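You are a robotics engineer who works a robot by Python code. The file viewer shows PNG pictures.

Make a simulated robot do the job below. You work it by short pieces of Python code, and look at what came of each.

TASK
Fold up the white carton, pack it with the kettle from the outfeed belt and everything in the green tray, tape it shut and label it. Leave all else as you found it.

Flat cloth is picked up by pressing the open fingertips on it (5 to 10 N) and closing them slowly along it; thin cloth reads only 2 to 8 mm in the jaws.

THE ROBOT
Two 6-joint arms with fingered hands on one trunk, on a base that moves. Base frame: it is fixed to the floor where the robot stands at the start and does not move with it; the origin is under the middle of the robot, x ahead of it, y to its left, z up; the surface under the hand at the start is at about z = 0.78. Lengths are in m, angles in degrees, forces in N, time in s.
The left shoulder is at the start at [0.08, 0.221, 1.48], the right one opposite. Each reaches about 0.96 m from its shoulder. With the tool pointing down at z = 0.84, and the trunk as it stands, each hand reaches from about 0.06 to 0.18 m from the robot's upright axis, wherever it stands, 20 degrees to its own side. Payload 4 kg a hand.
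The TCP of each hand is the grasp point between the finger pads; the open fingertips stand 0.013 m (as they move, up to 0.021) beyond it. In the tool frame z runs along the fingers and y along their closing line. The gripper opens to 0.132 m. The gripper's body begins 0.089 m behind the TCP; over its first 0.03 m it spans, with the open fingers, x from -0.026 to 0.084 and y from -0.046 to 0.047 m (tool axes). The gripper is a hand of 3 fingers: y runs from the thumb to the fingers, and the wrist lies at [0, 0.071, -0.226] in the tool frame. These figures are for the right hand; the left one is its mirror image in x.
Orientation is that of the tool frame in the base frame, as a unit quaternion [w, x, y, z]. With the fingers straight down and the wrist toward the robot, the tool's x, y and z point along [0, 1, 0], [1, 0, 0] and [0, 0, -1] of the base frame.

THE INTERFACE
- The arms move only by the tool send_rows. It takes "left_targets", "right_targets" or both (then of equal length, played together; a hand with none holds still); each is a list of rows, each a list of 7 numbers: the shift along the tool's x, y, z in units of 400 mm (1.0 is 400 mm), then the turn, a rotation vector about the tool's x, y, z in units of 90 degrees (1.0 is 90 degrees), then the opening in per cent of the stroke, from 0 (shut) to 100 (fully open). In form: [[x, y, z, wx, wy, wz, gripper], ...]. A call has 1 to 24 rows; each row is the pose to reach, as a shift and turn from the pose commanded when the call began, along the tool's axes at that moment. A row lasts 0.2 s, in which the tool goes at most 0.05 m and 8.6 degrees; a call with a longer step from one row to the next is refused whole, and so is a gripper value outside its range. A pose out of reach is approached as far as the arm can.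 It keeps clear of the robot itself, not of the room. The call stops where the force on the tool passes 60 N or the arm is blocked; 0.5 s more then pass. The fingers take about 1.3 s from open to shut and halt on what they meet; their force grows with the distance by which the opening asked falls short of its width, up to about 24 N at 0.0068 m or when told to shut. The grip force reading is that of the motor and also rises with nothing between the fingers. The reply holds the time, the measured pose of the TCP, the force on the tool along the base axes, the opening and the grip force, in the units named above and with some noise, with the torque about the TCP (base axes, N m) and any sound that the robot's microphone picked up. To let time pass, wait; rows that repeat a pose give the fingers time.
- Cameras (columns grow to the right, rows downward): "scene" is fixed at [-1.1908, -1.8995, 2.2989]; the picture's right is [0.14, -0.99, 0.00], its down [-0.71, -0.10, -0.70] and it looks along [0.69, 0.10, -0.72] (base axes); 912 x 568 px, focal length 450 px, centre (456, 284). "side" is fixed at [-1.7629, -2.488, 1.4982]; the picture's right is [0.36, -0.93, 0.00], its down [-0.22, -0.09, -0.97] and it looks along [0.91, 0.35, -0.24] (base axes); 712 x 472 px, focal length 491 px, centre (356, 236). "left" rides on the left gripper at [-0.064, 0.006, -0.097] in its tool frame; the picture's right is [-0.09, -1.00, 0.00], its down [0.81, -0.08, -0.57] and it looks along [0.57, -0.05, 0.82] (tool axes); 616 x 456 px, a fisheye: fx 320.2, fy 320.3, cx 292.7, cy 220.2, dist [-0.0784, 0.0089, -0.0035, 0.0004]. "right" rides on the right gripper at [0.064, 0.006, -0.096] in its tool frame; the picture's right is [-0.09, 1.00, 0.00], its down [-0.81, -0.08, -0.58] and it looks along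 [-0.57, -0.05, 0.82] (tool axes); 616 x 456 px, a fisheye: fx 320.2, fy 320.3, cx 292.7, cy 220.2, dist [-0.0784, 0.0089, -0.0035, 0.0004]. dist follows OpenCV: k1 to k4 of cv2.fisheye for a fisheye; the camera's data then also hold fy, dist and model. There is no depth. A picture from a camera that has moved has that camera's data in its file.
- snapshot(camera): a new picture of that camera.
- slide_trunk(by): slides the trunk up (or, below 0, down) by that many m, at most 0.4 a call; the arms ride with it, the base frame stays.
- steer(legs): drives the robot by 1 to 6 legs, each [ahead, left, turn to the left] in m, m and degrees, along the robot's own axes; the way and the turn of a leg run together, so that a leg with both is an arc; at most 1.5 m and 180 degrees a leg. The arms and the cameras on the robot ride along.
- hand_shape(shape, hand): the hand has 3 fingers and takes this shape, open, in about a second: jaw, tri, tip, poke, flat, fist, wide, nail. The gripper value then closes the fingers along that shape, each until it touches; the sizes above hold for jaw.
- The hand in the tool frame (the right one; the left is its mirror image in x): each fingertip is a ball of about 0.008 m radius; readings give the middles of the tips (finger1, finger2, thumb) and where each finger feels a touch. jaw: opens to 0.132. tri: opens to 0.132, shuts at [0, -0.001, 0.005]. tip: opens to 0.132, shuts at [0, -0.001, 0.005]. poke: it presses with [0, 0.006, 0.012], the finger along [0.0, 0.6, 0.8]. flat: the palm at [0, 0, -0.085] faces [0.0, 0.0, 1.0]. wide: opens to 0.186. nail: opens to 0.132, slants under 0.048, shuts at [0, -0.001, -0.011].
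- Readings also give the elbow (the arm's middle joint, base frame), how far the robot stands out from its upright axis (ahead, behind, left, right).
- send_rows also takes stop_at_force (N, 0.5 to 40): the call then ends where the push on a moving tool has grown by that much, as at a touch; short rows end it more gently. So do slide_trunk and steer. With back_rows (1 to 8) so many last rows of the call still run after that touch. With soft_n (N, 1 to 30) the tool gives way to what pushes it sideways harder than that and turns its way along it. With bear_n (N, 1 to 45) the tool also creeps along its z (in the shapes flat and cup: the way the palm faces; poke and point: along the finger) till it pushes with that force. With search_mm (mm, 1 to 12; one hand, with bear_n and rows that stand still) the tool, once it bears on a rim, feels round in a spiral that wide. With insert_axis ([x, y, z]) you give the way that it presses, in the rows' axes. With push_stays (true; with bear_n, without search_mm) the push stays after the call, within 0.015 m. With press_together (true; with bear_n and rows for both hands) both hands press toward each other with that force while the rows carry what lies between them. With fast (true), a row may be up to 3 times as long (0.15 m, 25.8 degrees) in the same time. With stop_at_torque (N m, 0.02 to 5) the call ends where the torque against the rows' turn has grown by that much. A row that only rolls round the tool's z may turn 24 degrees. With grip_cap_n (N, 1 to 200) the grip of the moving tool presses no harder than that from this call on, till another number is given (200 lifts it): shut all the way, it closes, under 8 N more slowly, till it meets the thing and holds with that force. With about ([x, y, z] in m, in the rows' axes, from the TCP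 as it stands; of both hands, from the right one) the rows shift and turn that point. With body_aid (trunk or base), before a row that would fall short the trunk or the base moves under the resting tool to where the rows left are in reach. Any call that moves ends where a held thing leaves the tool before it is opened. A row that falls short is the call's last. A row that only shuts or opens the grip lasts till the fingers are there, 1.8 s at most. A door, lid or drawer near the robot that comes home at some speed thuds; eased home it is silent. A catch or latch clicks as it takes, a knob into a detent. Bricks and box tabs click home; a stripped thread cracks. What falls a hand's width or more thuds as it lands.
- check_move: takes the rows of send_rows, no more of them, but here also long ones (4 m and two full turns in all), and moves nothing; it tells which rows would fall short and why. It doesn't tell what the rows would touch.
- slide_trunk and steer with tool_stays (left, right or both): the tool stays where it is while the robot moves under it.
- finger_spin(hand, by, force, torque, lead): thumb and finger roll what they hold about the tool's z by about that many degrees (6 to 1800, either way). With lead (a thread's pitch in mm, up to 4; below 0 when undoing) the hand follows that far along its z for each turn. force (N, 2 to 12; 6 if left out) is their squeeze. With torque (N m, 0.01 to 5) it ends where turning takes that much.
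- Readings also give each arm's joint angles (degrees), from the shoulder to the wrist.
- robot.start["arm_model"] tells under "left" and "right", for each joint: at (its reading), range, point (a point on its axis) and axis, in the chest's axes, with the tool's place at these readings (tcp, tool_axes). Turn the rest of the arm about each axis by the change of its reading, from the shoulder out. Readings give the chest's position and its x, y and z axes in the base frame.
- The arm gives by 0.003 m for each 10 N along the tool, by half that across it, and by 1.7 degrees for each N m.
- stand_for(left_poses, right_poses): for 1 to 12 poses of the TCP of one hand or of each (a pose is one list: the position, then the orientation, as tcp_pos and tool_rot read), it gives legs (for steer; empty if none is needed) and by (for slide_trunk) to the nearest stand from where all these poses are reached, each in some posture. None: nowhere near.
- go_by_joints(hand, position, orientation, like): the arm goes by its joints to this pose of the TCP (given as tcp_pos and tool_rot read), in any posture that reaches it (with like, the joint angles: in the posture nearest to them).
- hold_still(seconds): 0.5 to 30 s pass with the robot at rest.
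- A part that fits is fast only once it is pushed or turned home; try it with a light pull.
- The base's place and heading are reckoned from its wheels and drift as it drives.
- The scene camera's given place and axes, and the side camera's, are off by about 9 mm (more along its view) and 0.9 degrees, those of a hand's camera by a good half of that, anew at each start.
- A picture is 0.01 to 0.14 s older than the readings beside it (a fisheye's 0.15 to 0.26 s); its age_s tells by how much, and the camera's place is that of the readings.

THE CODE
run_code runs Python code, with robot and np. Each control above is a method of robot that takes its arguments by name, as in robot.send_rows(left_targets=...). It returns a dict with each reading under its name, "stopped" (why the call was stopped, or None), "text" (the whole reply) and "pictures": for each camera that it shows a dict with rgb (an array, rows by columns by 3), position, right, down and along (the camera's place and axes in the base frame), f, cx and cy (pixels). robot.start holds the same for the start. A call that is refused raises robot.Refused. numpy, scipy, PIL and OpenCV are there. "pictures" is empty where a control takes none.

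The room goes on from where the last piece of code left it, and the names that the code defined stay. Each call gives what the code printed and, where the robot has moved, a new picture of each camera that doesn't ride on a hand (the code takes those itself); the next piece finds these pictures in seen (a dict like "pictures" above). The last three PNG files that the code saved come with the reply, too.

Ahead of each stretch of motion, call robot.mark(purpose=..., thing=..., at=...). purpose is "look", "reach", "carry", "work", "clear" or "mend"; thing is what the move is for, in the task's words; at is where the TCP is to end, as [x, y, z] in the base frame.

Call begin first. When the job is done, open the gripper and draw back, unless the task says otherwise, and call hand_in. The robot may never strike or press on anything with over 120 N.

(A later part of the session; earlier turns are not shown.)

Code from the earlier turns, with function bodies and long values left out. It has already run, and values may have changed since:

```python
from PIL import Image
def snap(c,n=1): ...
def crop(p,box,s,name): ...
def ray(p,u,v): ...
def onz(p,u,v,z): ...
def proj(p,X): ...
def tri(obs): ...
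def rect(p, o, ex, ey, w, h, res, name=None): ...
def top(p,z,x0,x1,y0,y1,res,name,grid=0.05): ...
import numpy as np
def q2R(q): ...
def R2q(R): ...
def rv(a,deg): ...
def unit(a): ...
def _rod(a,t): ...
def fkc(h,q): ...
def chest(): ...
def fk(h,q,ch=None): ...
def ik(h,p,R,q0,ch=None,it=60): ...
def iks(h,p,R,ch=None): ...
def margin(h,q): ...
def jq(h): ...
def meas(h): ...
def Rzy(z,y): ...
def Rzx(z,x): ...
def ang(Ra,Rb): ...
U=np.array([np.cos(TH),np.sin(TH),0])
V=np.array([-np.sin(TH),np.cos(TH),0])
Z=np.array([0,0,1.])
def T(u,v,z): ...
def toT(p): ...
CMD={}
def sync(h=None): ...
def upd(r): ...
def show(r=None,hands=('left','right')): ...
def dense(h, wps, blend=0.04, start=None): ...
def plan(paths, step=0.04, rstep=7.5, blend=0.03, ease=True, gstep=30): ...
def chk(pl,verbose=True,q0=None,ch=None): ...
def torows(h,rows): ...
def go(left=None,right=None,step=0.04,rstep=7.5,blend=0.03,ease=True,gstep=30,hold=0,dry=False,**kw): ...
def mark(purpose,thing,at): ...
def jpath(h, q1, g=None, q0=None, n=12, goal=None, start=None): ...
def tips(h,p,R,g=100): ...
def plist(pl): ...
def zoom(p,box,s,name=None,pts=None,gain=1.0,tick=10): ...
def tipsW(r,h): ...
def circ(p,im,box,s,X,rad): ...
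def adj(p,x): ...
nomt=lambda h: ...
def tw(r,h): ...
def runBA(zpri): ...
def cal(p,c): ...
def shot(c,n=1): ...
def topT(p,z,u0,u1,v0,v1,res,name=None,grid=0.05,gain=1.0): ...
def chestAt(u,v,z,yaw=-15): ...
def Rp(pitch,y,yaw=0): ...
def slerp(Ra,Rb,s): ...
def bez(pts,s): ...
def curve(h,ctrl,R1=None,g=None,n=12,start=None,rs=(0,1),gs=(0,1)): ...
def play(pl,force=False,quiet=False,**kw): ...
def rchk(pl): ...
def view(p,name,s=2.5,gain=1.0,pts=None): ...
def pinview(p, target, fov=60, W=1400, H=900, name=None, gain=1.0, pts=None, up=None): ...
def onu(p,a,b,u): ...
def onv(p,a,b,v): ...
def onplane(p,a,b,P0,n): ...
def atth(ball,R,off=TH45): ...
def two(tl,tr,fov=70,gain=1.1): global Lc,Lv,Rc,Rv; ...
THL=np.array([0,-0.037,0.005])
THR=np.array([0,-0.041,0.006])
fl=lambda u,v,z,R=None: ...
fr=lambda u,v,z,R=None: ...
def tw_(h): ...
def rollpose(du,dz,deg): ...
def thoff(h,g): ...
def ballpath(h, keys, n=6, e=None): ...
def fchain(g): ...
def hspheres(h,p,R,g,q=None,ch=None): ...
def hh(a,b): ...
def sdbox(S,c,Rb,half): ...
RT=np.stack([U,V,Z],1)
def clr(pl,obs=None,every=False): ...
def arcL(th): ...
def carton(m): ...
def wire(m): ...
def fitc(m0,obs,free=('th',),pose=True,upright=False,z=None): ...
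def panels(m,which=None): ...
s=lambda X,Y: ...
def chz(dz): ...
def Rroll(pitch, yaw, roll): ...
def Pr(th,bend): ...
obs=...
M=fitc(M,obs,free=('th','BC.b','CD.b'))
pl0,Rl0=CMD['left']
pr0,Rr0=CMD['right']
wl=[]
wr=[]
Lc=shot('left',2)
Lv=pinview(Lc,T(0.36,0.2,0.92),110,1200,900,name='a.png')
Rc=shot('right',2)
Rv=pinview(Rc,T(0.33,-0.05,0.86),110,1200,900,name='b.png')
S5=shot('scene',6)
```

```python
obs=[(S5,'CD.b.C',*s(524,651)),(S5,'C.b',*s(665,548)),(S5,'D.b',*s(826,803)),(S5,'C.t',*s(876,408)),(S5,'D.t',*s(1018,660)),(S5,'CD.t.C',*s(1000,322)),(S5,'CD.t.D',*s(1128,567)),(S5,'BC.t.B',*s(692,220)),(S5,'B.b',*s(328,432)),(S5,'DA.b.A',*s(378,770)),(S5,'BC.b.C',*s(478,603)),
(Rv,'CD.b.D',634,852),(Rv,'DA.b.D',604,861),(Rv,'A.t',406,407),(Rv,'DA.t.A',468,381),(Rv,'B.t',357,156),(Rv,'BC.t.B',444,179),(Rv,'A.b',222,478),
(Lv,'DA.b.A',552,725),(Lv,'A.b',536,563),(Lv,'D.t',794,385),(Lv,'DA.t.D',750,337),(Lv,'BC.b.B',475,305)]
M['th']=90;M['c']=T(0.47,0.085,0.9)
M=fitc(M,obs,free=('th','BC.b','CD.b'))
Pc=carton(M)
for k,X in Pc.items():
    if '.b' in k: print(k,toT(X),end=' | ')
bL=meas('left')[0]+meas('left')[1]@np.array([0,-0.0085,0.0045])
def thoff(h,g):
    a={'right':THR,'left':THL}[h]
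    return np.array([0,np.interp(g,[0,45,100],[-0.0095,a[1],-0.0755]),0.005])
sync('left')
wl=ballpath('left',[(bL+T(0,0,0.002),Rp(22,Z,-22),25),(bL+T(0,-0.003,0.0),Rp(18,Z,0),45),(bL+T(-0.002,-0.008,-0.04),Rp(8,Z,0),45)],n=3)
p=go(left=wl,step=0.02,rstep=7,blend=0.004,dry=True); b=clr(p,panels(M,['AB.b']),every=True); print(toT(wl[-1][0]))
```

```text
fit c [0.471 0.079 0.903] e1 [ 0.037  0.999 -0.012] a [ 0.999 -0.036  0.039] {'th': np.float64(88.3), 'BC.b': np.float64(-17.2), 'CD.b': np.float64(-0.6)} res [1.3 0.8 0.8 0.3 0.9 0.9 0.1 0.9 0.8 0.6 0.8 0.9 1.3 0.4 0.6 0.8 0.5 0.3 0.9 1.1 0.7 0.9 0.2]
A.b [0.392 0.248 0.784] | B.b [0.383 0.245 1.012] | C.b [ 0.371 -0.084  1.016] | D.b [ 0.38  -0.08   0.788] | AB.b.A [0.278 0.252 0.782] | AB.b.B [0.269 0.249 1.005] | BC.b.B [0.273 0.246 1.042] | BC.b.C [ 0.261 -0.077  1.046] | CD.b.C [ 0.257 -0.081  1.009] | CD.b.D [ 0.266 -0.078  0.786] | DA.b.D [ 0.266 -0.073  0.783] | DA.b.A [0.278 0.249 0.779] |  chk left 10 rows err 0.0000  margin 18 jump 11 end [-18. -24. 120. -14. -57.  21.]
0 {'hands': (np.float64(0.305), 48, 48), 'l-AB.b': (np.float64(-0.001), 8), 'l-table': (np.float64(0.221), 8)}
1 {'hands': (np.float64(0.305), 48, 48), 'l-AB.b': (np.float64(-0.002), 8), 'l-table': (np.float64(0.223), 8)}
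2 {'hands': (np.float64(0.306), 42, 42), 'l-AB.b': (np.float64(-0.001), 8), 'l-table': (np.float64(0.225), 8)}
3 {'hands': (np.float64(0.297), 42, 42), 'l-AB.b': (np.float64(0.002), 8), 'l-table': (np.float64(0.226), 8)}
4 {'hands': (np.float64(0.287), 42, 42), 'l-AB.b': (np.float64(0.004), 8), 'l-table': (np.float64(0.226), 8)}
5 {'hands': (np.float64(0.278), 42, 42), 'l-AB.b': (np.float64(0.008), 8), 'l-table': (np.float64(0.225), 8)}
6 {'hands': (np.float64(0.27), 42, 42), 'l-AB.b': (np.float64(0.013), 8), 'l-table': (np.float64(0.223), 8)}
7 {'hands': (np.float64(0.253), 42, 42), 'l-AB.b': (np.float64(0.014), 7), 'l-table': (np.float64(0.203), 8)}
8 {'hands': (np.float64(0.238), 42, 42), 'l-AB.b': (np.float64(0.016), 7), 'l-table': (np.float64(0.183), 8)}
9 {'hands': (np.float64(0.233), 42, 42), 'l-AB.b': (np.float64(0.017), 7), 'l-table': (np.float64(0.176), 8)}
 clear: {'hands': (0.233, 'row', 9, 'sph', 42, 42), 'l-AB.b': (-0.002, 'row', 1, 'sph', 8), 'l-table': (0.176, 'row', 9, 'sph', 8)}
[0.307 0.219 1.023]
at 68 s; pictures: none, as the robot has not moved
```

```python
wl=ballpath('left',[(bL+T(0,0,0.002),Rp(22,Z,-22),25),(bL+T(0,-0.003,0.0),Rp(18,Z,-4),45),(bL+T(-0.002,-0.008,-0.04),Rroll(10,-4,-15),50)],n=3)
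RL=Rp(-26,V,-2); RR=Rp(-26,-V,-2)
gL=T(0.308,0.249,0.958); gR=T(0.296,-0.081,0.958)
wl+=[(T(0.307,0.24,1.008),Rroll(0,-3,-50),50),(T(0.307,0.248,0.985),Rroll(-15,-2,-82),45),(gL,RL,35)]
pr0,Rr0=CMD['right']; pr0=meas('right')[0]; sync('right')
wr=[(pr0,Rr0,0)]*9+[(pr0,Rr0,30),((pr0+gR)/2,slerp(Rr0,RR,0.5),35),(gR,RR,35)]
p=go(left=wl,right=wr,step=0.028,rstep=7.5,blend=0.01,dry=True); M2=dict(M); M2['BC.b']=0; M2['AB.b']=0
b=clr(p,panels(M2,['AB.b','BC.b','CD.b']),every=True); print(np.round(chk.qs['left'])); rchk(p)
```

```text
(0.305), 48, 48), 'l-AB.b': (np.float64(-0.001), 8), 'l-BC.b': (np.float64(-0.001), 6), 'l-CD.b': (np.float64(0.288), 26), 'l-table': (np.float64(0.221), 8), 'r-AB.b': (np.float64(0.282), 8), 'r-BC.b': (np.float64(0.097), 42), 'r-CD.b': (np.float64(-0.006), 0), 'r-table': (np.float64(0.039), 34)}
1 {'hands': (np.float64(0.306), 48, 48), 'l-AB.b': (np.float64(-0.002), 8), 'l-BC.b': (np.float64(-0.003), 7), 'l-CD.b': (np.float64(0.287), 26), 'l-table': (np.float64(0.223), 8), 'r-AB.b': (np.float64(0.282), 8), 'r-BC.b': (np.float64(0.097), 42), 'r-CD.b': (np.float64(-0.006), 0), 'r-table': (np.float64(0.039), 34)}
2 {'hands': (np.float64(0.308), 42, 42), 'l-AB.b': (np.float64(-0.0), 8), 'l-BC.b': (np.float64(-0.004), 8), 'l-CD.b': (np.float64(0.283), 42), 'l-table': (np.float64(0.225), 8), 'r-AB.b': (np.float64(0.282), 8), 'r-BC.b': (np.float64(0.097), 42), 'r-CD.b': (np.float64(-0.006), 0), 'r-table': (np.float64(0.039), 34)}
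3 {'hands': (np.float64(0.298), 42, 42), 'l-AB.b': (np.float64(0.002), 8), 'l-BC.b': (np.float64(-0.003), 8), 'l-CD.b': (np.float64(0.27), 42), 'l-table': (np.float64(0.226), 8), 'r-AB.b': (np.float64(0.282), 8), 'r-BC.b': (np.float64(0.097), 42), 'r-CD.b': (np.float64(-0.006), 0), 'r-table': (np.float64(0.039), 34)}
4 {'hands': (np.float64(0.287), 42, 42), 'l-AB.b': (np.float64(0.006), 8), 'l-BC.b': (np.float64(-0.003), 7), 'l-CD.b': (np.float64(0.256), 42), 'l-table': (np.float64(0.225), 8), 'r-AB.b': (np.float64(0.282), 8), 'r-BC.b': (np.float64(0.097), 42), 'r-CD.b': (np.float64(-0.006), 0), 'r-table': (np.float64(0.039), 34)}
5 {'hands': (np.float64(0.278), 42, 42), 'l-AB.b': (np.float64(0.01), 8), 'l-BC.b': (np.float64(-0.006), 7), 'l-CD.b': (np.float64(0.245), 42), 'l-table': (np.float64(0.222), 8), 'r-AB.b': (np.float64(0.282), 8), 'r-BC.b': (np.float64(0.097), 42), 'r-CD.b': (np.float64(-0.006), 0), 'r-table': (np.float64(0.039), 34)}
6 {'hands': (np.float64(0.272), 42, 42), 'l-AB.b': (np.float64(0.013), 7), 'l-BC.b': (np.float64(-0.008), 0), 'l-CD.b': (np.float64(0.243), 42), 'l-table': (np.float64(0.206), 8), 'r-AB.b': (np.float64(0.282), 8), 'r-BC.b': (np.float64(0.097), 42), 'r-CD.b': (np.float64(-0.006), 0), 'r-table': (np.float64(0.039), 34)}
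7 {'hands': (np.float64(0.267), 42, 42), 'l-AB.b': (np.float64(0.018), 0), 'l-BC.b': (np.float64(0.009), 0), 'l-CD.b': (np.float64(0.244), 42), 'l-table': (np.float64(0.188), 8), 'r-AB.b': (np.float64(0.282), 8), 'r-BC.b': (np.float64(0.097), 42), 'r-CD.b': (np.float64(-0.006), 0), 'r-table': (np.float64(0.039), 34)}
8 {'hands': (np.float64(0.262), 8, 8), 'l-AB.b': (np.float64(0.021), 0), 'l-BC.b': (np.float64(0.016), 0), 'l-CD.b': (np.float64(0.248), 42), 'l-table': (np.float64(0.18), 8), 'r-AB.b': (np.float64(0.28), 8), 'r-BC.b': (np.float64(0.097), 42), 'r-CD.b': (np.float64(-0.003), 0), 'r-table': (np.float64(0.039), 34)}
9 {'hands': (np.float64(0.253), 8, 8), 'l-AB.b': (np.float64(0.023), 0), 'l-BC.b': (np.float64(0.018), 0), 'l-CD.b': (np.float64(0.254), 42), 'l-table': (np.float64(0.178), 8), 'r-AB.b': (np.float64(0.277), 8), 'r-BC.b': (np.float64(0.097), 42), 'r-CD.b': (np.float64(0.001), 0), 'r-table': (np.float64(0.039), 34)}
10 {'hands': (np.float64(0.246), 8, 8), 'l-AB.b': (np.float64(0.026), 0), 'l-BC.b': (np.float64(0.019), 0), 'l-CD.b': (np.float64(0.261), 42), 'l-table': (np.float64(0.176), 8), 'r-AB.b': (np.float64(0.274), 8), 'r-BC.b': (np.float64(0.097), 42), 'r-CD.b': (np.float64(0.004), 0), 'r-table': (np.float64(0.039), 34)}
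11 {'hands': (np.float64(0.239), 8, 8), 'l-AB.b': (np.float64(0.028), 0), 'l-BC.b': (np.float64(0.019), 0), 'l-CD.b': (np.float64(0.266), 8), 'l-table': (np.float64(0.176), 8), 'r-AB.b': (np.float64(0.271), 8), 'r-BC.b': (np.float64(0.097), 42), 'r-CD.b': (np.float64(0.008), 0), 'r-table': (np.float64(0.039), 34)}
12 {'hands': (np.float64(0.233), 8, 8), 'l-AB.b': (np.float64(0.027), 13), 'l-BC.b': (np.float64(0.019), 0), 'l-CD.b': (np.float64(0.262), 8), 'l-table': (np.float64(0.176), 8), 'r-AB.b': (np.float64(0.268), 8), 'r-BC.b': (np.float64(0.097), 42), 'r-CD.b': (np.float64(0.012), 0), 'r-table': (np.float64(0.039), 34)}
13 {'hands': (np.float64(0.226), 8, 8), 'l-AB.b': (np.float64(0.026), 13), 'l-BC.b': (np.float64(0.019), 0), 'l-CD.b': (np.float64(0.259), 8), 'l-table': (np.float64(0.176), 8), 'r-AB.b': (np.float64(0.266), 8), 'r-BC.b': (np.float64(0.094), 42), 'r-CD.b': (np.float64(0.014), 0), 'r-table': (np.float64(0.046), 34)}
14 {'hands': (np.float64(0.218), 8, 8), 'l-AB.b': (np.float64(0.025), 26), 'l-BC.b': (np.float64(0.019), 0), 'l-CD.b': (np.float64(0.257), 8), 'l-table': (np.float64(0.175), 8), 'r-AB.b': (np.float64(0.265), 8), 'r-BC.b': (np.float64(0.09), 42), 'r-CD.b': (np.float64(0.016), 0), 'r-table': (np.float64(0.056), 34)}
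15 {'hands': (np.float64(0.211), 8, 8), 'l-AB.b': (np.float64(0.023), 26), 'l-BC.b': (np.float64(0.019), 0), 'l-CD.b': (np.float64(0.255), 8), 'l-table': (np.float64(0.175), 8), 'r-AB.b': (np.float64(0.264), 8), 'r-BC.b': (np.float64(0.086), 42), 'r-CD.b': (np.float64(0.017), 0), 'r-table': (np.float64(0.066), 34)}
16 {'hands': (np.float64(0.205), 8, 8), 'l-AB.b': (np.float64(0.023), 26), 'l-BC.b': (np.float64(0.019), 0), 'l-CD.b': (np.float64(0.254), 8), 'l-table': (np.float64(0.175), 8), 'r-AB.b': (np.float64(0.263), 8), 'r-BC.b': (np.float64(0.083), 42), 'r-CD.b': (np.float64(0.018), 0), 'r-table': (np.float64(0.076), 35)}
17 {'hands': (np.float64(0.2), 8, 8), 'l-AB.b': (np.float64(0.026), 26), 'l-BC.b': (np.float64(0.02), 0), 'l-CD.b': (np.float64(0.254), 8), 'l-table': (np.float64(0.168), 39), 'r-AB.b': (np.float64(0.261), 8), 'r-BC.b': (np.float64(0.08), 42), 'r-CD.b': (np.float64(0.019), 0), 'r-table': (np.float64(0.086), 35)}
18 {'hands': (np.float64(0.193), 8, 8), 'l-AB.b': (np.float64(0.025), 26), 'l-BC.b': (np.float64(0.028), 0), 'l-CD.b': (np.float64(0.256), 8), 'l-table': (np.float64(0.15), 39), 'r-AB.b': (np.float64(0.26), 8), 'r-BC.b': (np.float64(0.074), 13), 'r-CD.b': (np.float64(0.02), 0), 'r-table': (np.float64(0.104), 36)}
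19 {'hands': (np.float64(0.19), 8, 8), 'l-AB.b': (np.float64(0.022), 0), 'l-BC.b': (np.float64(0.037), 0), 'l-CD.b': (np.float64(0.258), 8), 'l-table': (np.float64(0.131), 39), 'r-AB.b': (np.float64(0.259), 8), 'r-BC.b': (np.float64(0.052), 0), 'r-CD.b': (np.float64(0.021), 0), 'r-table': (np.float64(0.118), 41)}
20 {'hands': (np.float64(0.19), 8, 8), 'l-AB.b': (np.float64(0.021), 0), 'l-BC.b': (np.float64(0.04), 0), 'l-CD.b': (np.float64(0.259), 8), 'l-table': (np.float64(0.125), 39), 'r-AB.b': (np.float64(0.258), 8), 'r-BC.b': (np.float64(0.043), 0), 'r-CD.b': (np.float64(0.021), 13), 'r-table': (np.float64(0.121), 44)}
 clear: {'hands': (0.19, 'row', 19, 'sph', 8, 8), 'l-AB.b': (-0.002, 'row', 1, 'sph', 8), 'l-BC.b': (-0.008, 'row', 6, 'sph', 0), 'l-CD.b': (0.243, 'row', 6, 'sph', 42), 'l-table': (0.125, 'row', 20, 'sph', 39), 'r-AB.b': (0.258, 'row', 20, 'sph', 8), 'r-BC.b': (0.043, 'row', 20, 'sph', 0), 'r-CD.b': (-0.006, 'row', 7, 'sph', 0), 'r-table': (0.039, 'row', 12, 'sph', 34)}
[[ 10. -11. 122.  21. -92. -46.]
 [  7. -13. 124.  17. -89. -37.]
 [  3. -15. 127.  13. -87. -27.]
 [ -2. -16. 128.   8. -84. -16.]
 [ -7. -18. 129.   2. -81.  -5.]
 [-11. -18. 129.  -3. -79.   6.]
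 [-10. -21. 126.   1. -70.   9.]
 [ -8. -23. 123.   7. -60.   9.]
 [ -5. -25. 121.  15. -54.   7.]
 [ -2. -25. 119.  25. -50.   3.]
 [  0. -26. 116.  35. -47.  -1.]
 [  2. -26. 114.  45. -45.  -6.]
 [  4. -26. 111.  56. -43. -12.]
 [  6. -25. 107.  69. -44. -21.]
 [  8. -24. 102.  82. -46. -30.]
 [  9. -22.  96.  94. -49. -37.]
 [ 10. -21.  90. 104. -54. -44.]
 [ 10. -18.  84. 114. -59. -49.]
 [ 10. -14.  74. 121. -66. -57.]
 [  9.  -9.  63. 126. -74. -65.]
 [  9.  -7.  58. 128. -77. -67.]]
 RCHK: every row is in reach
left fingertips at the last pose, as now bent (base frame): [[0.361, 0.169, 0.968], [0.368, 0.162, 0.946], [0.359, 0.151, 0.957]]
right fingertips at the last pose, as now bent (base frame): [[0.262, -0.16, 0.971], [0.272, -0.162, 0.95], [0.271, -0.147, 0.96]]
at 68 s; pictures: scene, side
```

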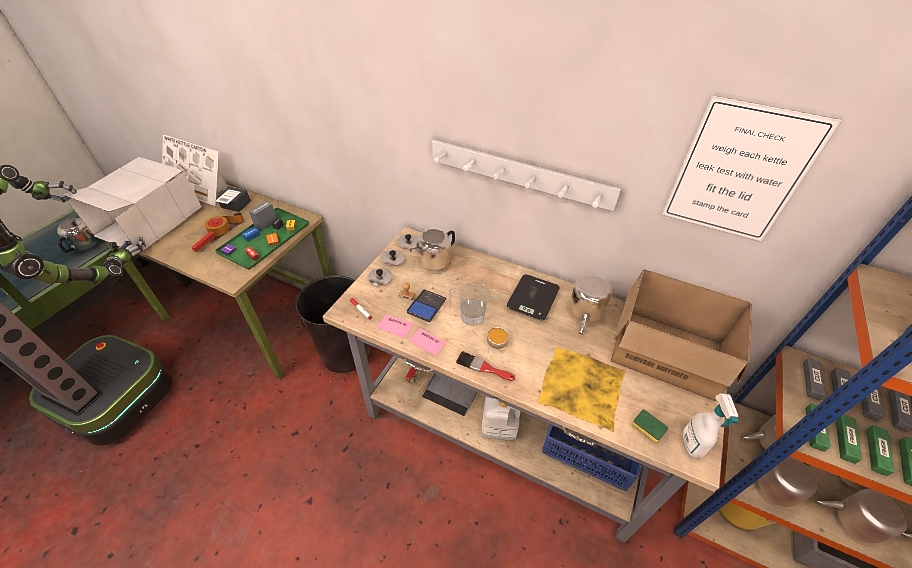

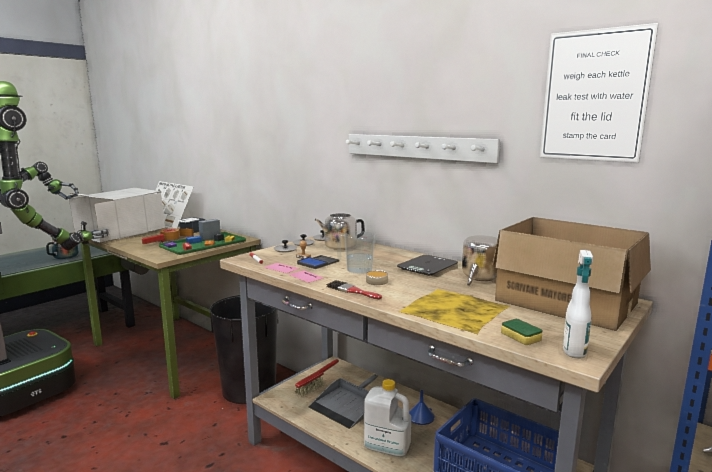

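```python
mark('reach','white carton: both short flaps',gL)
r=play(p)
Lc=shot('left',2); Lv=pinview(Lc,T(0.36,0.2,0.92),110,1200,900,name='a.png')
Rc=shot('right',2); Rv=pinview(Rc,T(0.36,-0.04,0.92),110,1200,900,name='b.png')
S5=shot('scene',6); zoom(S5,(40,125,240,285),7,'c.png',tick=20,pts=wire(M2));
```

```text
chk left 21 rows err 0.0001  margin 18 jump 13 end [  9.  -7.  58. 128. -77. -67.]
 chk right 21 rows err 0.0002  margin 23 jump 4 end [ -2. -10.  61. 141. -70. -75.]
t 72.4 stopped: None
  left T [0.307 0.245 0.957] F(T) [ 0.  -0.4 -0.3] tq [-0.   -0.03 -0.03] w 0.0462 gf 0.0 q [  8.  -7.  58. 130. -77. -69.] err [-1.4 -3.6 -1.3] 0.7
  right T [ 0.299 -0.079  0.958] F(T) [ 0.2 -0.8 -0.9] tq [0.   0.02 0.02] w 0.0465 gf 0.0 q [ -2. -11.  62. 141. -69. -75.] err [3.2 1.6 0. ] 0.4
   | right_touch: [[0.0129, 0.0253, 0.0059], -, -]
   | left joints allow a turn about the tool's z of: [70.0, -50.0]
   | right joints allow a turn about the tool's z of: [50.0, -60.0]
at 72 s; pictures: scene, side, a.png, b.png, c.png
```

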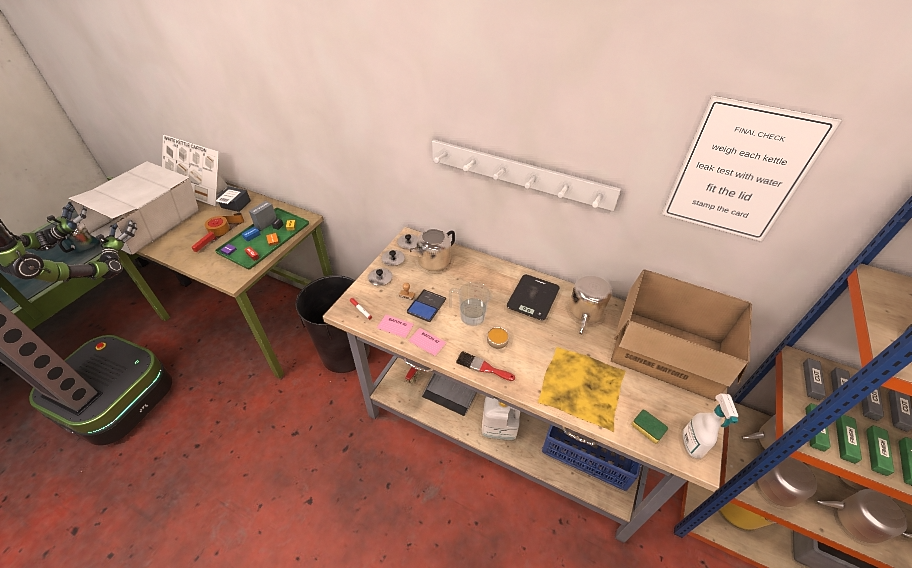

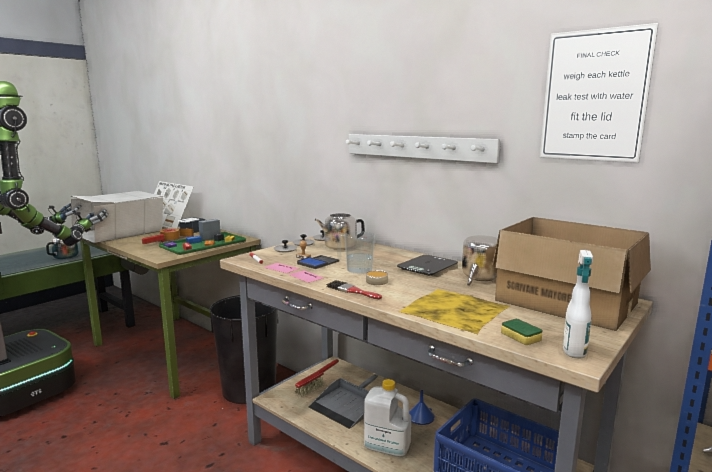

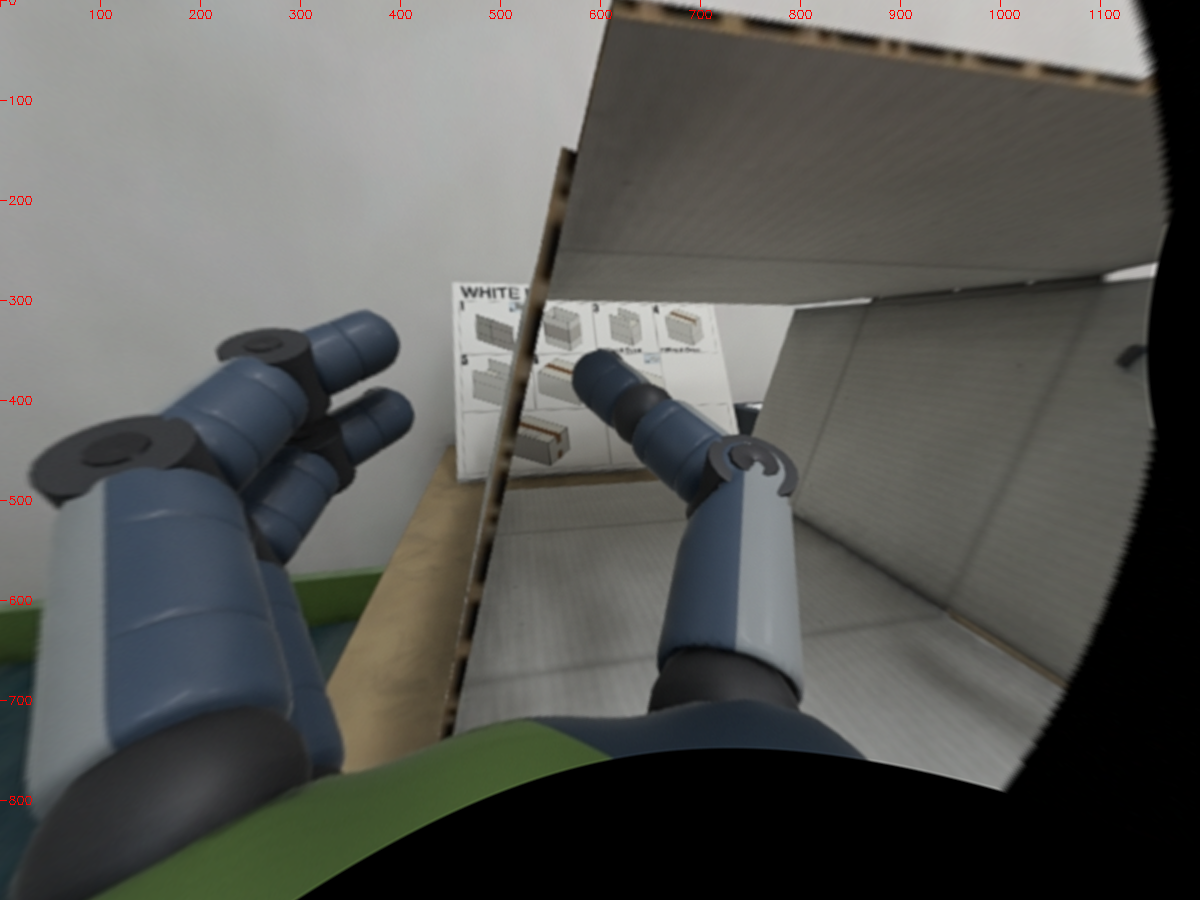

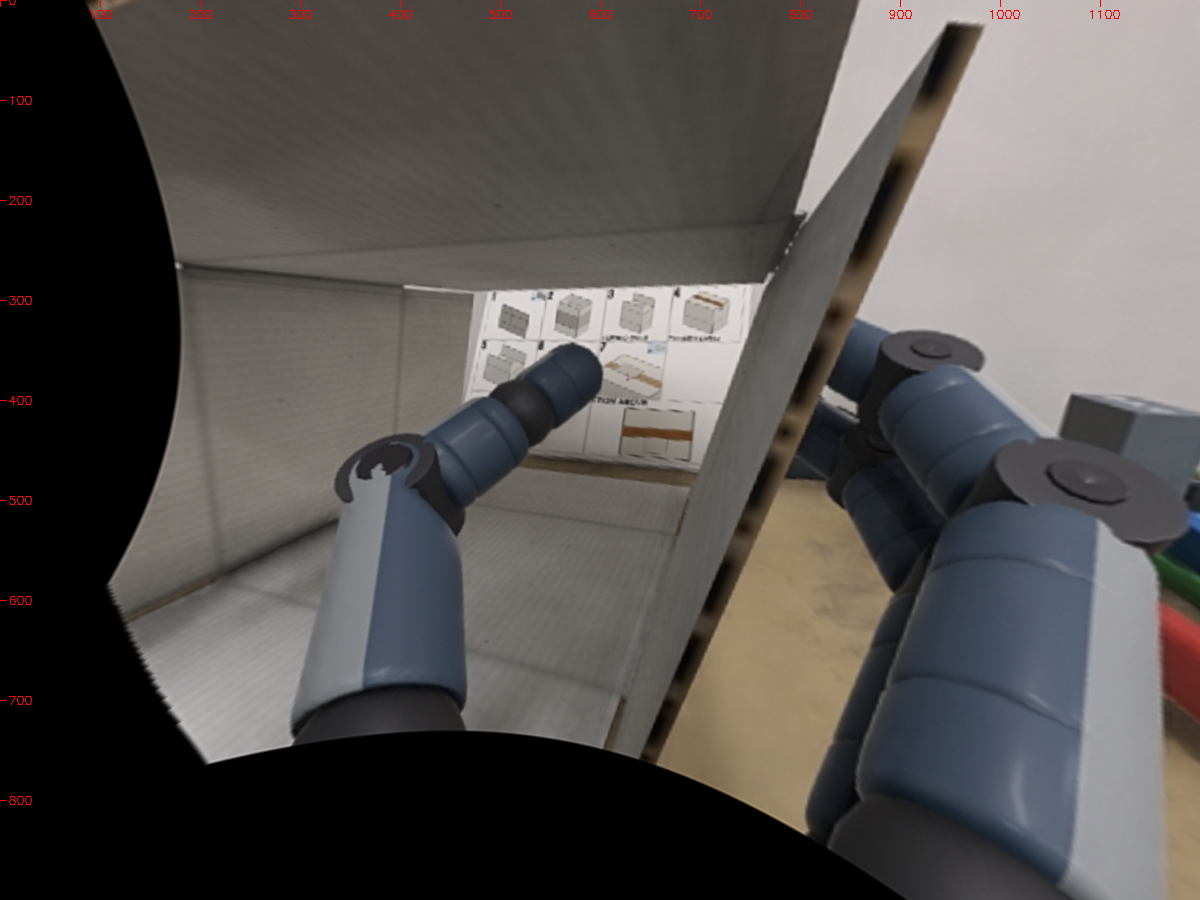

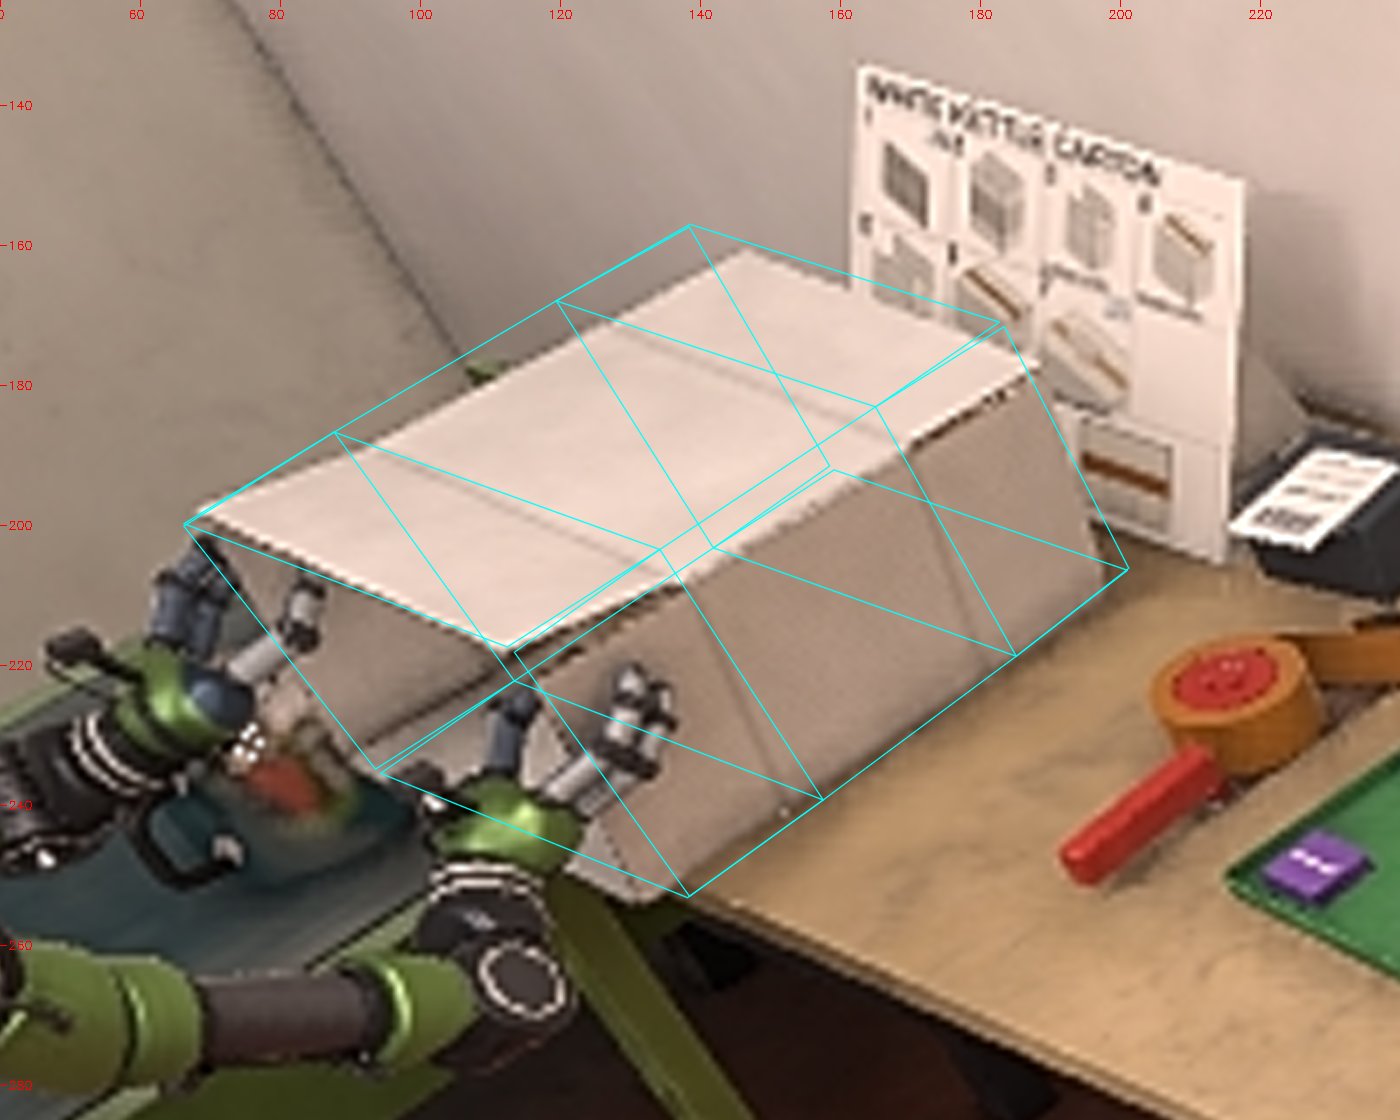

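```python
obs=[(S5,'CD.b.C',*s(530,680)),(S5,'C.b',*s(685,580)),(S5,'D.b',*s(787,815)),(S5,'C.t',*s(907,445)),(S5,'D.t',*s(990,668)),(S5,'CD.t.C',*s(1037,374)),(S5,'CD.t.D',*s(1105,578)),(S5,'BC.t.B',*s(750,248)),(S5,'BC.b.B',*s(196,513)),(S5,'BC.b.C',*s(503,654)),(S5,'CD.b.D',*s(645,903)),
(Rv,'CD.b.C',965,24),(Rv,'D.b',624,698),(Rv,'D.t',679,533),(Rv,'DA.t.D',689,488),(Rv,'B.t',404,286),(Rv,'B.b',178,265),(Rv,'A.b',220,576),(Rv,'C.b',800,214),(Rv,'BC.t.C',764,282),
(Lv,'AB.b.B',569,150),(Lv,'BC.b.B',614,8),(Lv,'D.b',946,612),(Lv,'C.b',1104,277),(Lv,'C.t',872,300),(Lv,'BC.t.C',795,304)]
M['th']=78;M['BC.b']=-5
M=fitc(M,obs,free=('th','BC.b','CD.b','AB.b'))
Pc=carton(M)
for k,X in Pc.items():
    if '.b' in k: print(k,toT(X),end=' | ')
for h,pn in (('left','AB.b'),('right','CD.b')):
    c,Rb,hf=panels(M)[pn]; print('\n',h,'in flap frame',(meas(h)[0]-c)@Rb,hf,toT(Rb[:,2]))
```

```text
fit c [0.464 0.072 0.896] e1 [0.089 0.996 0.002] a [ 0.996 -0.089  0.013] {'th': np.float64(75.8), 'BC.b': np.float64(-9.6), 'CD.b': np.float64(-1.5), 'AB.b': np.float64(-2.2)} res [0.9 1.2 1.5 0.6 0.8 0.9 2.2 1.5 0.8 0.3 0.7 0.7 1.6 0.3 0.3 0.6 0.3 0.2 1.5 0.4 0.  0.7 0.8 0.9 1.4 0.6]
A.b [0.393 0.272 0.784] | B.b [0.385 0.216 1.006] | C.b [ 0.356 -0.111  1.006] | D.b [ 0.364 -0.055  0.784] | AB.b.A [0.28  0.286 0.787] | AB.b.B [0.272 0.231 1.003] | BC.b.B [0.273 0.223 1.024] | BC.b.C [ 0.244 -0.098  1.023] | CD.b.C [ 0.242 -0.103  1.   ] | CD.b.D [ 0.25  -0.049  0.784] | DA.b.D [ 0.251 -0.042  0.782] | DA.b.A [0.28  0.279 0.783] | 
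 left in flap frame [ 0.062  0.025 -0.006] [0.112 0.057 0.002] [-0.122 -0.961 -0.247]

 right in flap frame [-0.062  0.003  0.016] [0.111 0.057 0.002] [0.058 0.967 0.246]
at 72 s; pictures: none, as the robot has not moved
```

```python
def flap_grip(m,pn,c0,s_,depth,pitch,ysign):
    P=carton(m); a=P[pn+'.'+c0]; other=[k for k in P if k.startswith(pn+'.') and k!=pn+'.'+c0][0]
    d=unit(P[other]-a); inn=unit(P[c0+pn[2:]]+d*0.003-a); pos=a+d*(s_-0.003)+inn*depth
    n=unit(np.cross(d,inn)); n*=np.sign(n@ysign)
    return pos,Rzy(inn*np.cos(np.radians(pitch))+d*np.sin(np.radians(pitch)),n)
gL,RL=flap_grip(M,'AB.b','A',0.175,0.04,24,V); gR,RR=flap_grip(M,'CD.b','D',0.175,0.04,24,-V)
RL=slerp(CMD['left'][1],RL,0.7); RR=slerp(CMD['right'][1],RR,0.6)
print(toT(gL),toT(gR)); sync()
p=go(left=[(gL,RL,25),(gL,RL,0)],right=[(gR+T(0,-0.002,0),RR,25),(gR+T(0,-0.002,0),RR,0)],step=0.012,gstep=12,blend=0.002,dry=True,hold=2)
mark('reach','white carton: both short flaps',gL)
r=play(p); print(tw_('left'),tw_('right'))
def standup(beta,uT):
    b=np.radians(beta); Rb=rv(V,beta); zT=0.783+0.367*np.sin(b)+0.175*np.cos(b)
    c=T(uT,0.075,zT)+Rb@T(0.367-0.407/2,0,0.1145-0.175)
    m=dict(c=c,R=Rb@np.stack([V,Z,U],1),th=90)
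    return (T(uT,0.075+0.1645,zT),Rb@Rp(-25,V),0),(T(uT,0.075-0.1645,zT),Rb@Rp(-25,-V),0),m
CARD=(T(0.805,0.065,0.915),rv(Z,-3.2)@rv(V,28)@RT,np.array([0.004,0.215,0.152]))
ks=[standup(b,0.30+0.22*b/90) for b in np.linspace(0,90,13)]
p=go(left=[k[0] for k in ks],right=[k[1] for k in ks],step=0.03,rstep=5,blend=0.004,dry=True)
b=clr(p,{'DA':lambda i:panels(standup(np.degrees(np.arcsin(np.clip(-p['left'][i][1][2,2],-1,1)))+25,toT(p['left'][i][0])[0])[2])['DA.b']}); rchk(p)
```

```text
[0.314 0.239 0.954] [ 0.284 -0.094  0.952]
 chk left 8 rows err 0.0002  margin 36 jump 6 end [ 12.  -7.  61. 116. -76. -66.]
 chk right 8 rows err 0.0001  margin 16 jump 3 end [ -3. -10.  57. 148. -75. -74.]
 chk left 8 rows err 0.0002  margin 36 jump 6 end [ 12.  -7.  61. 116. -76. -66.]
 chk right 8 rows err 0.0001  margin 16 jump 3 end [ -3. -10.  57. 148. -75. -74.]
t 76.0 stopped: None
  left T [0.313 0.241 0.954] F(T) [-0.5 -0.5 -0.1] tq [ 0.01 -0.02  0.04] w 0.0057 gf 23.8 q [ 13.  -8.  62. 116. -76. -65.] err [-0.5  2.3  0. ] 0.6
  right T [ 0.281 -0.094  0.953] F(T) [ 0.5 -0.1  0.1] tq [ 0.04  0.03 -0.02] w 0.0117 gf 24.3 q [ -3. -11.  58. 148. -75. -74.] err [-2.9  1.4  1.2] 0.4
   | left_mean force: [0.27, 0.26, 0.07]
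   | left_touch: [[-0.011, 0.0006, 0.003], [0.0119, 0.002, 0.0045], [0.0002, -0.0019, 0.002]]
   | right_mean force: [-0.09, -0.29, -0.03]
   | right_touch: [[0.0121, 0.0042, 0.0044], [-0.0108, 0.0015, 0.0029], [0.0005, 0.0004, -0.0012]]
   | left joints allow a turn about the tool's z of: [70.0, -60.0]
   | right joints allow a turn about the tool's z of: [40.0, -50.0]
[array([0.311, 0.24 , 0.965]), array([0.323, 0.244, 0.945]), array([0.315, 0.239, 0.954])] [array([ 0.28 , -0.1  ,  0.965]), array([ 0.288, -0.095,  0.944]), array([ 0.28 , -0.095,  0.953])]
 chk left 23 rows err 0.0002  margin 17 jump 17 end [  2.  35.  90.  41. -98.  95.]
 chk right 23 rows err 0.0002  margin 17 jump 18 end [  1.  34.  90.  41. -98.  96.]
 clear: {'hands': (0.225, 'row', 21, 'sph', 8, 8), 'l-DA': (0.08, 'row', 22, 'sph', 52), 'l-table': (0.12, 'row', 0, 'sph', 39), 'r-DA': (0.081, 'row', 22, 'sph', 52), 'r-table': (0.121, 'row', 2, 'sph', 44)}
 RCHK: every row is in reach
left fingertips at the last pose, as now bent (base frame): [[0.58, 0.101, 1.15], [0.559, 0.107, 1.14], [0.565, 0.09, 1.146]]
right fingertips at the last pose, as now bent (base frame): [[0.485, -0.232, 1.153], [0.465, -0.224, 1.144], [0.477, -0.213, 1.153]]
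at 76 s; pictures: scene, side
```

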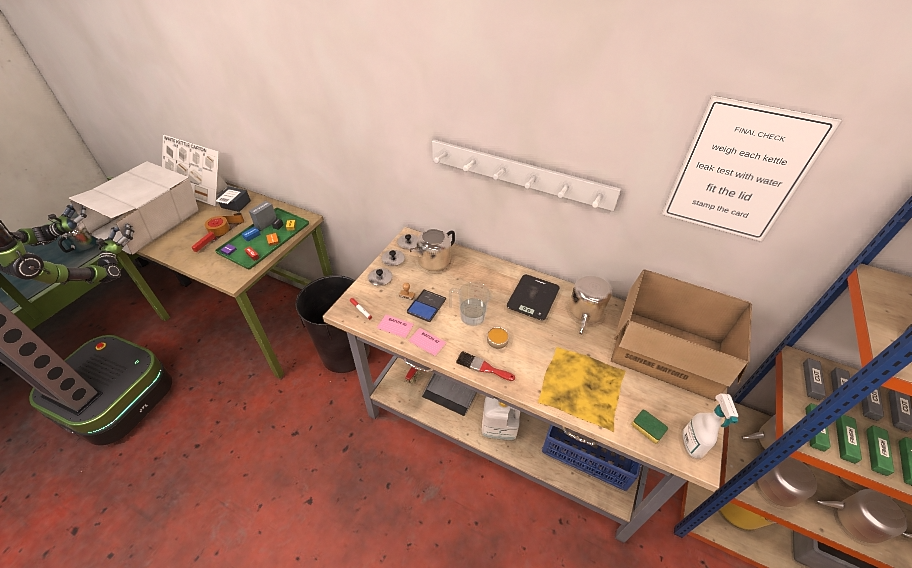

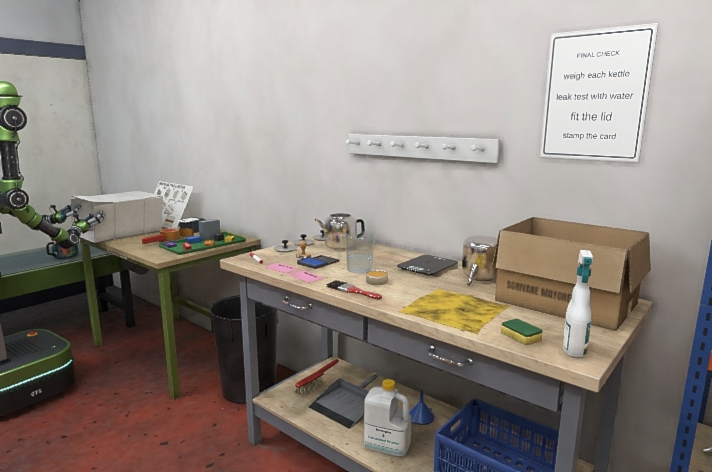

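```python
ks=[standup(b,0.30+0.22*b/90) for b in np.linspace(0,90,13)]
up=lambda w:(w[0]+0.005*Z,w[1],w[2])
mark('carry','white carton: stand it up, bottom flaps on top',ks[-1][0][0])
r=go(left=[up(k[0]) for k in ks],right=[up(k[1]) for k in ks],step=0.028,rstep=4.5,blend=0.006,hold=2)
Lc=shot('left',2); Rc=shot('right',2); view(Lc,'a.png',2); view(Rc,'b.png',2)
M=ks[-1][2]
S5=shot('scene',6); D5=shot('side',6)
a=zoom(S5,(40,100,220,260),5,tick=20,pts=wire(M)); b=zoom(D5,(50,130,200,290),5,tick=20,pts=wire(M)); Image.fromarray(np.hstack([a,b])).save('c.png')
```

```text
chk left 27 rows err 0.0002  margin 16 jump 15 end [  2.  35.  90.  41. -99.  95.]
 chk right 27 rows err 0.0002  margin 17 jump 16 end [  1.  35.  91.  41. -98.  96.]
t 82.2 stopped: None
  left T [0.52  0.242 1.155] F(T) [-0.7  1.2 -0.8] tq [ 0.06 -0.07 -0.04] w 0.0054 gf 24.1 q [   2.   34.   92.   42. -100.   96.] err [0.5 2.1 0. ] 0.3
  right T [ 0.517 -0.088  1.159] F(T) [ 3.1 -0.4  2.5] tq [-0.02 -0.07 -0.07] w 0.0085 gf 23.9 q [  1.  34.  94.  41. -99.  97.] err [-3.1  1.2  3.9] 0.5
   | left_mean force: [0.05, 0.87, -0.95]
   | left_touch: [[-0.0105, -0.0005, 0.0036], [0.0105, 0.0021, 0.004], [-0.0008, -0.0021, 0.002]]
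   | right_mean force: [1.91, -2.33, 3.56]
   | right_touch: [[0.0123, 0.0045, 0.0041], [-0.0113, 0.0034, 0.0041], [-0.0004, -0.0005, -0.0003]]
   | left joints allow a turn about the tool's z of: [20.0, -80.0]
   | right joints allow a turn about the tool's z of: [70.0, -20.0]
at 82 s; pictures: scene, side, a.png, b.png, c.png
```

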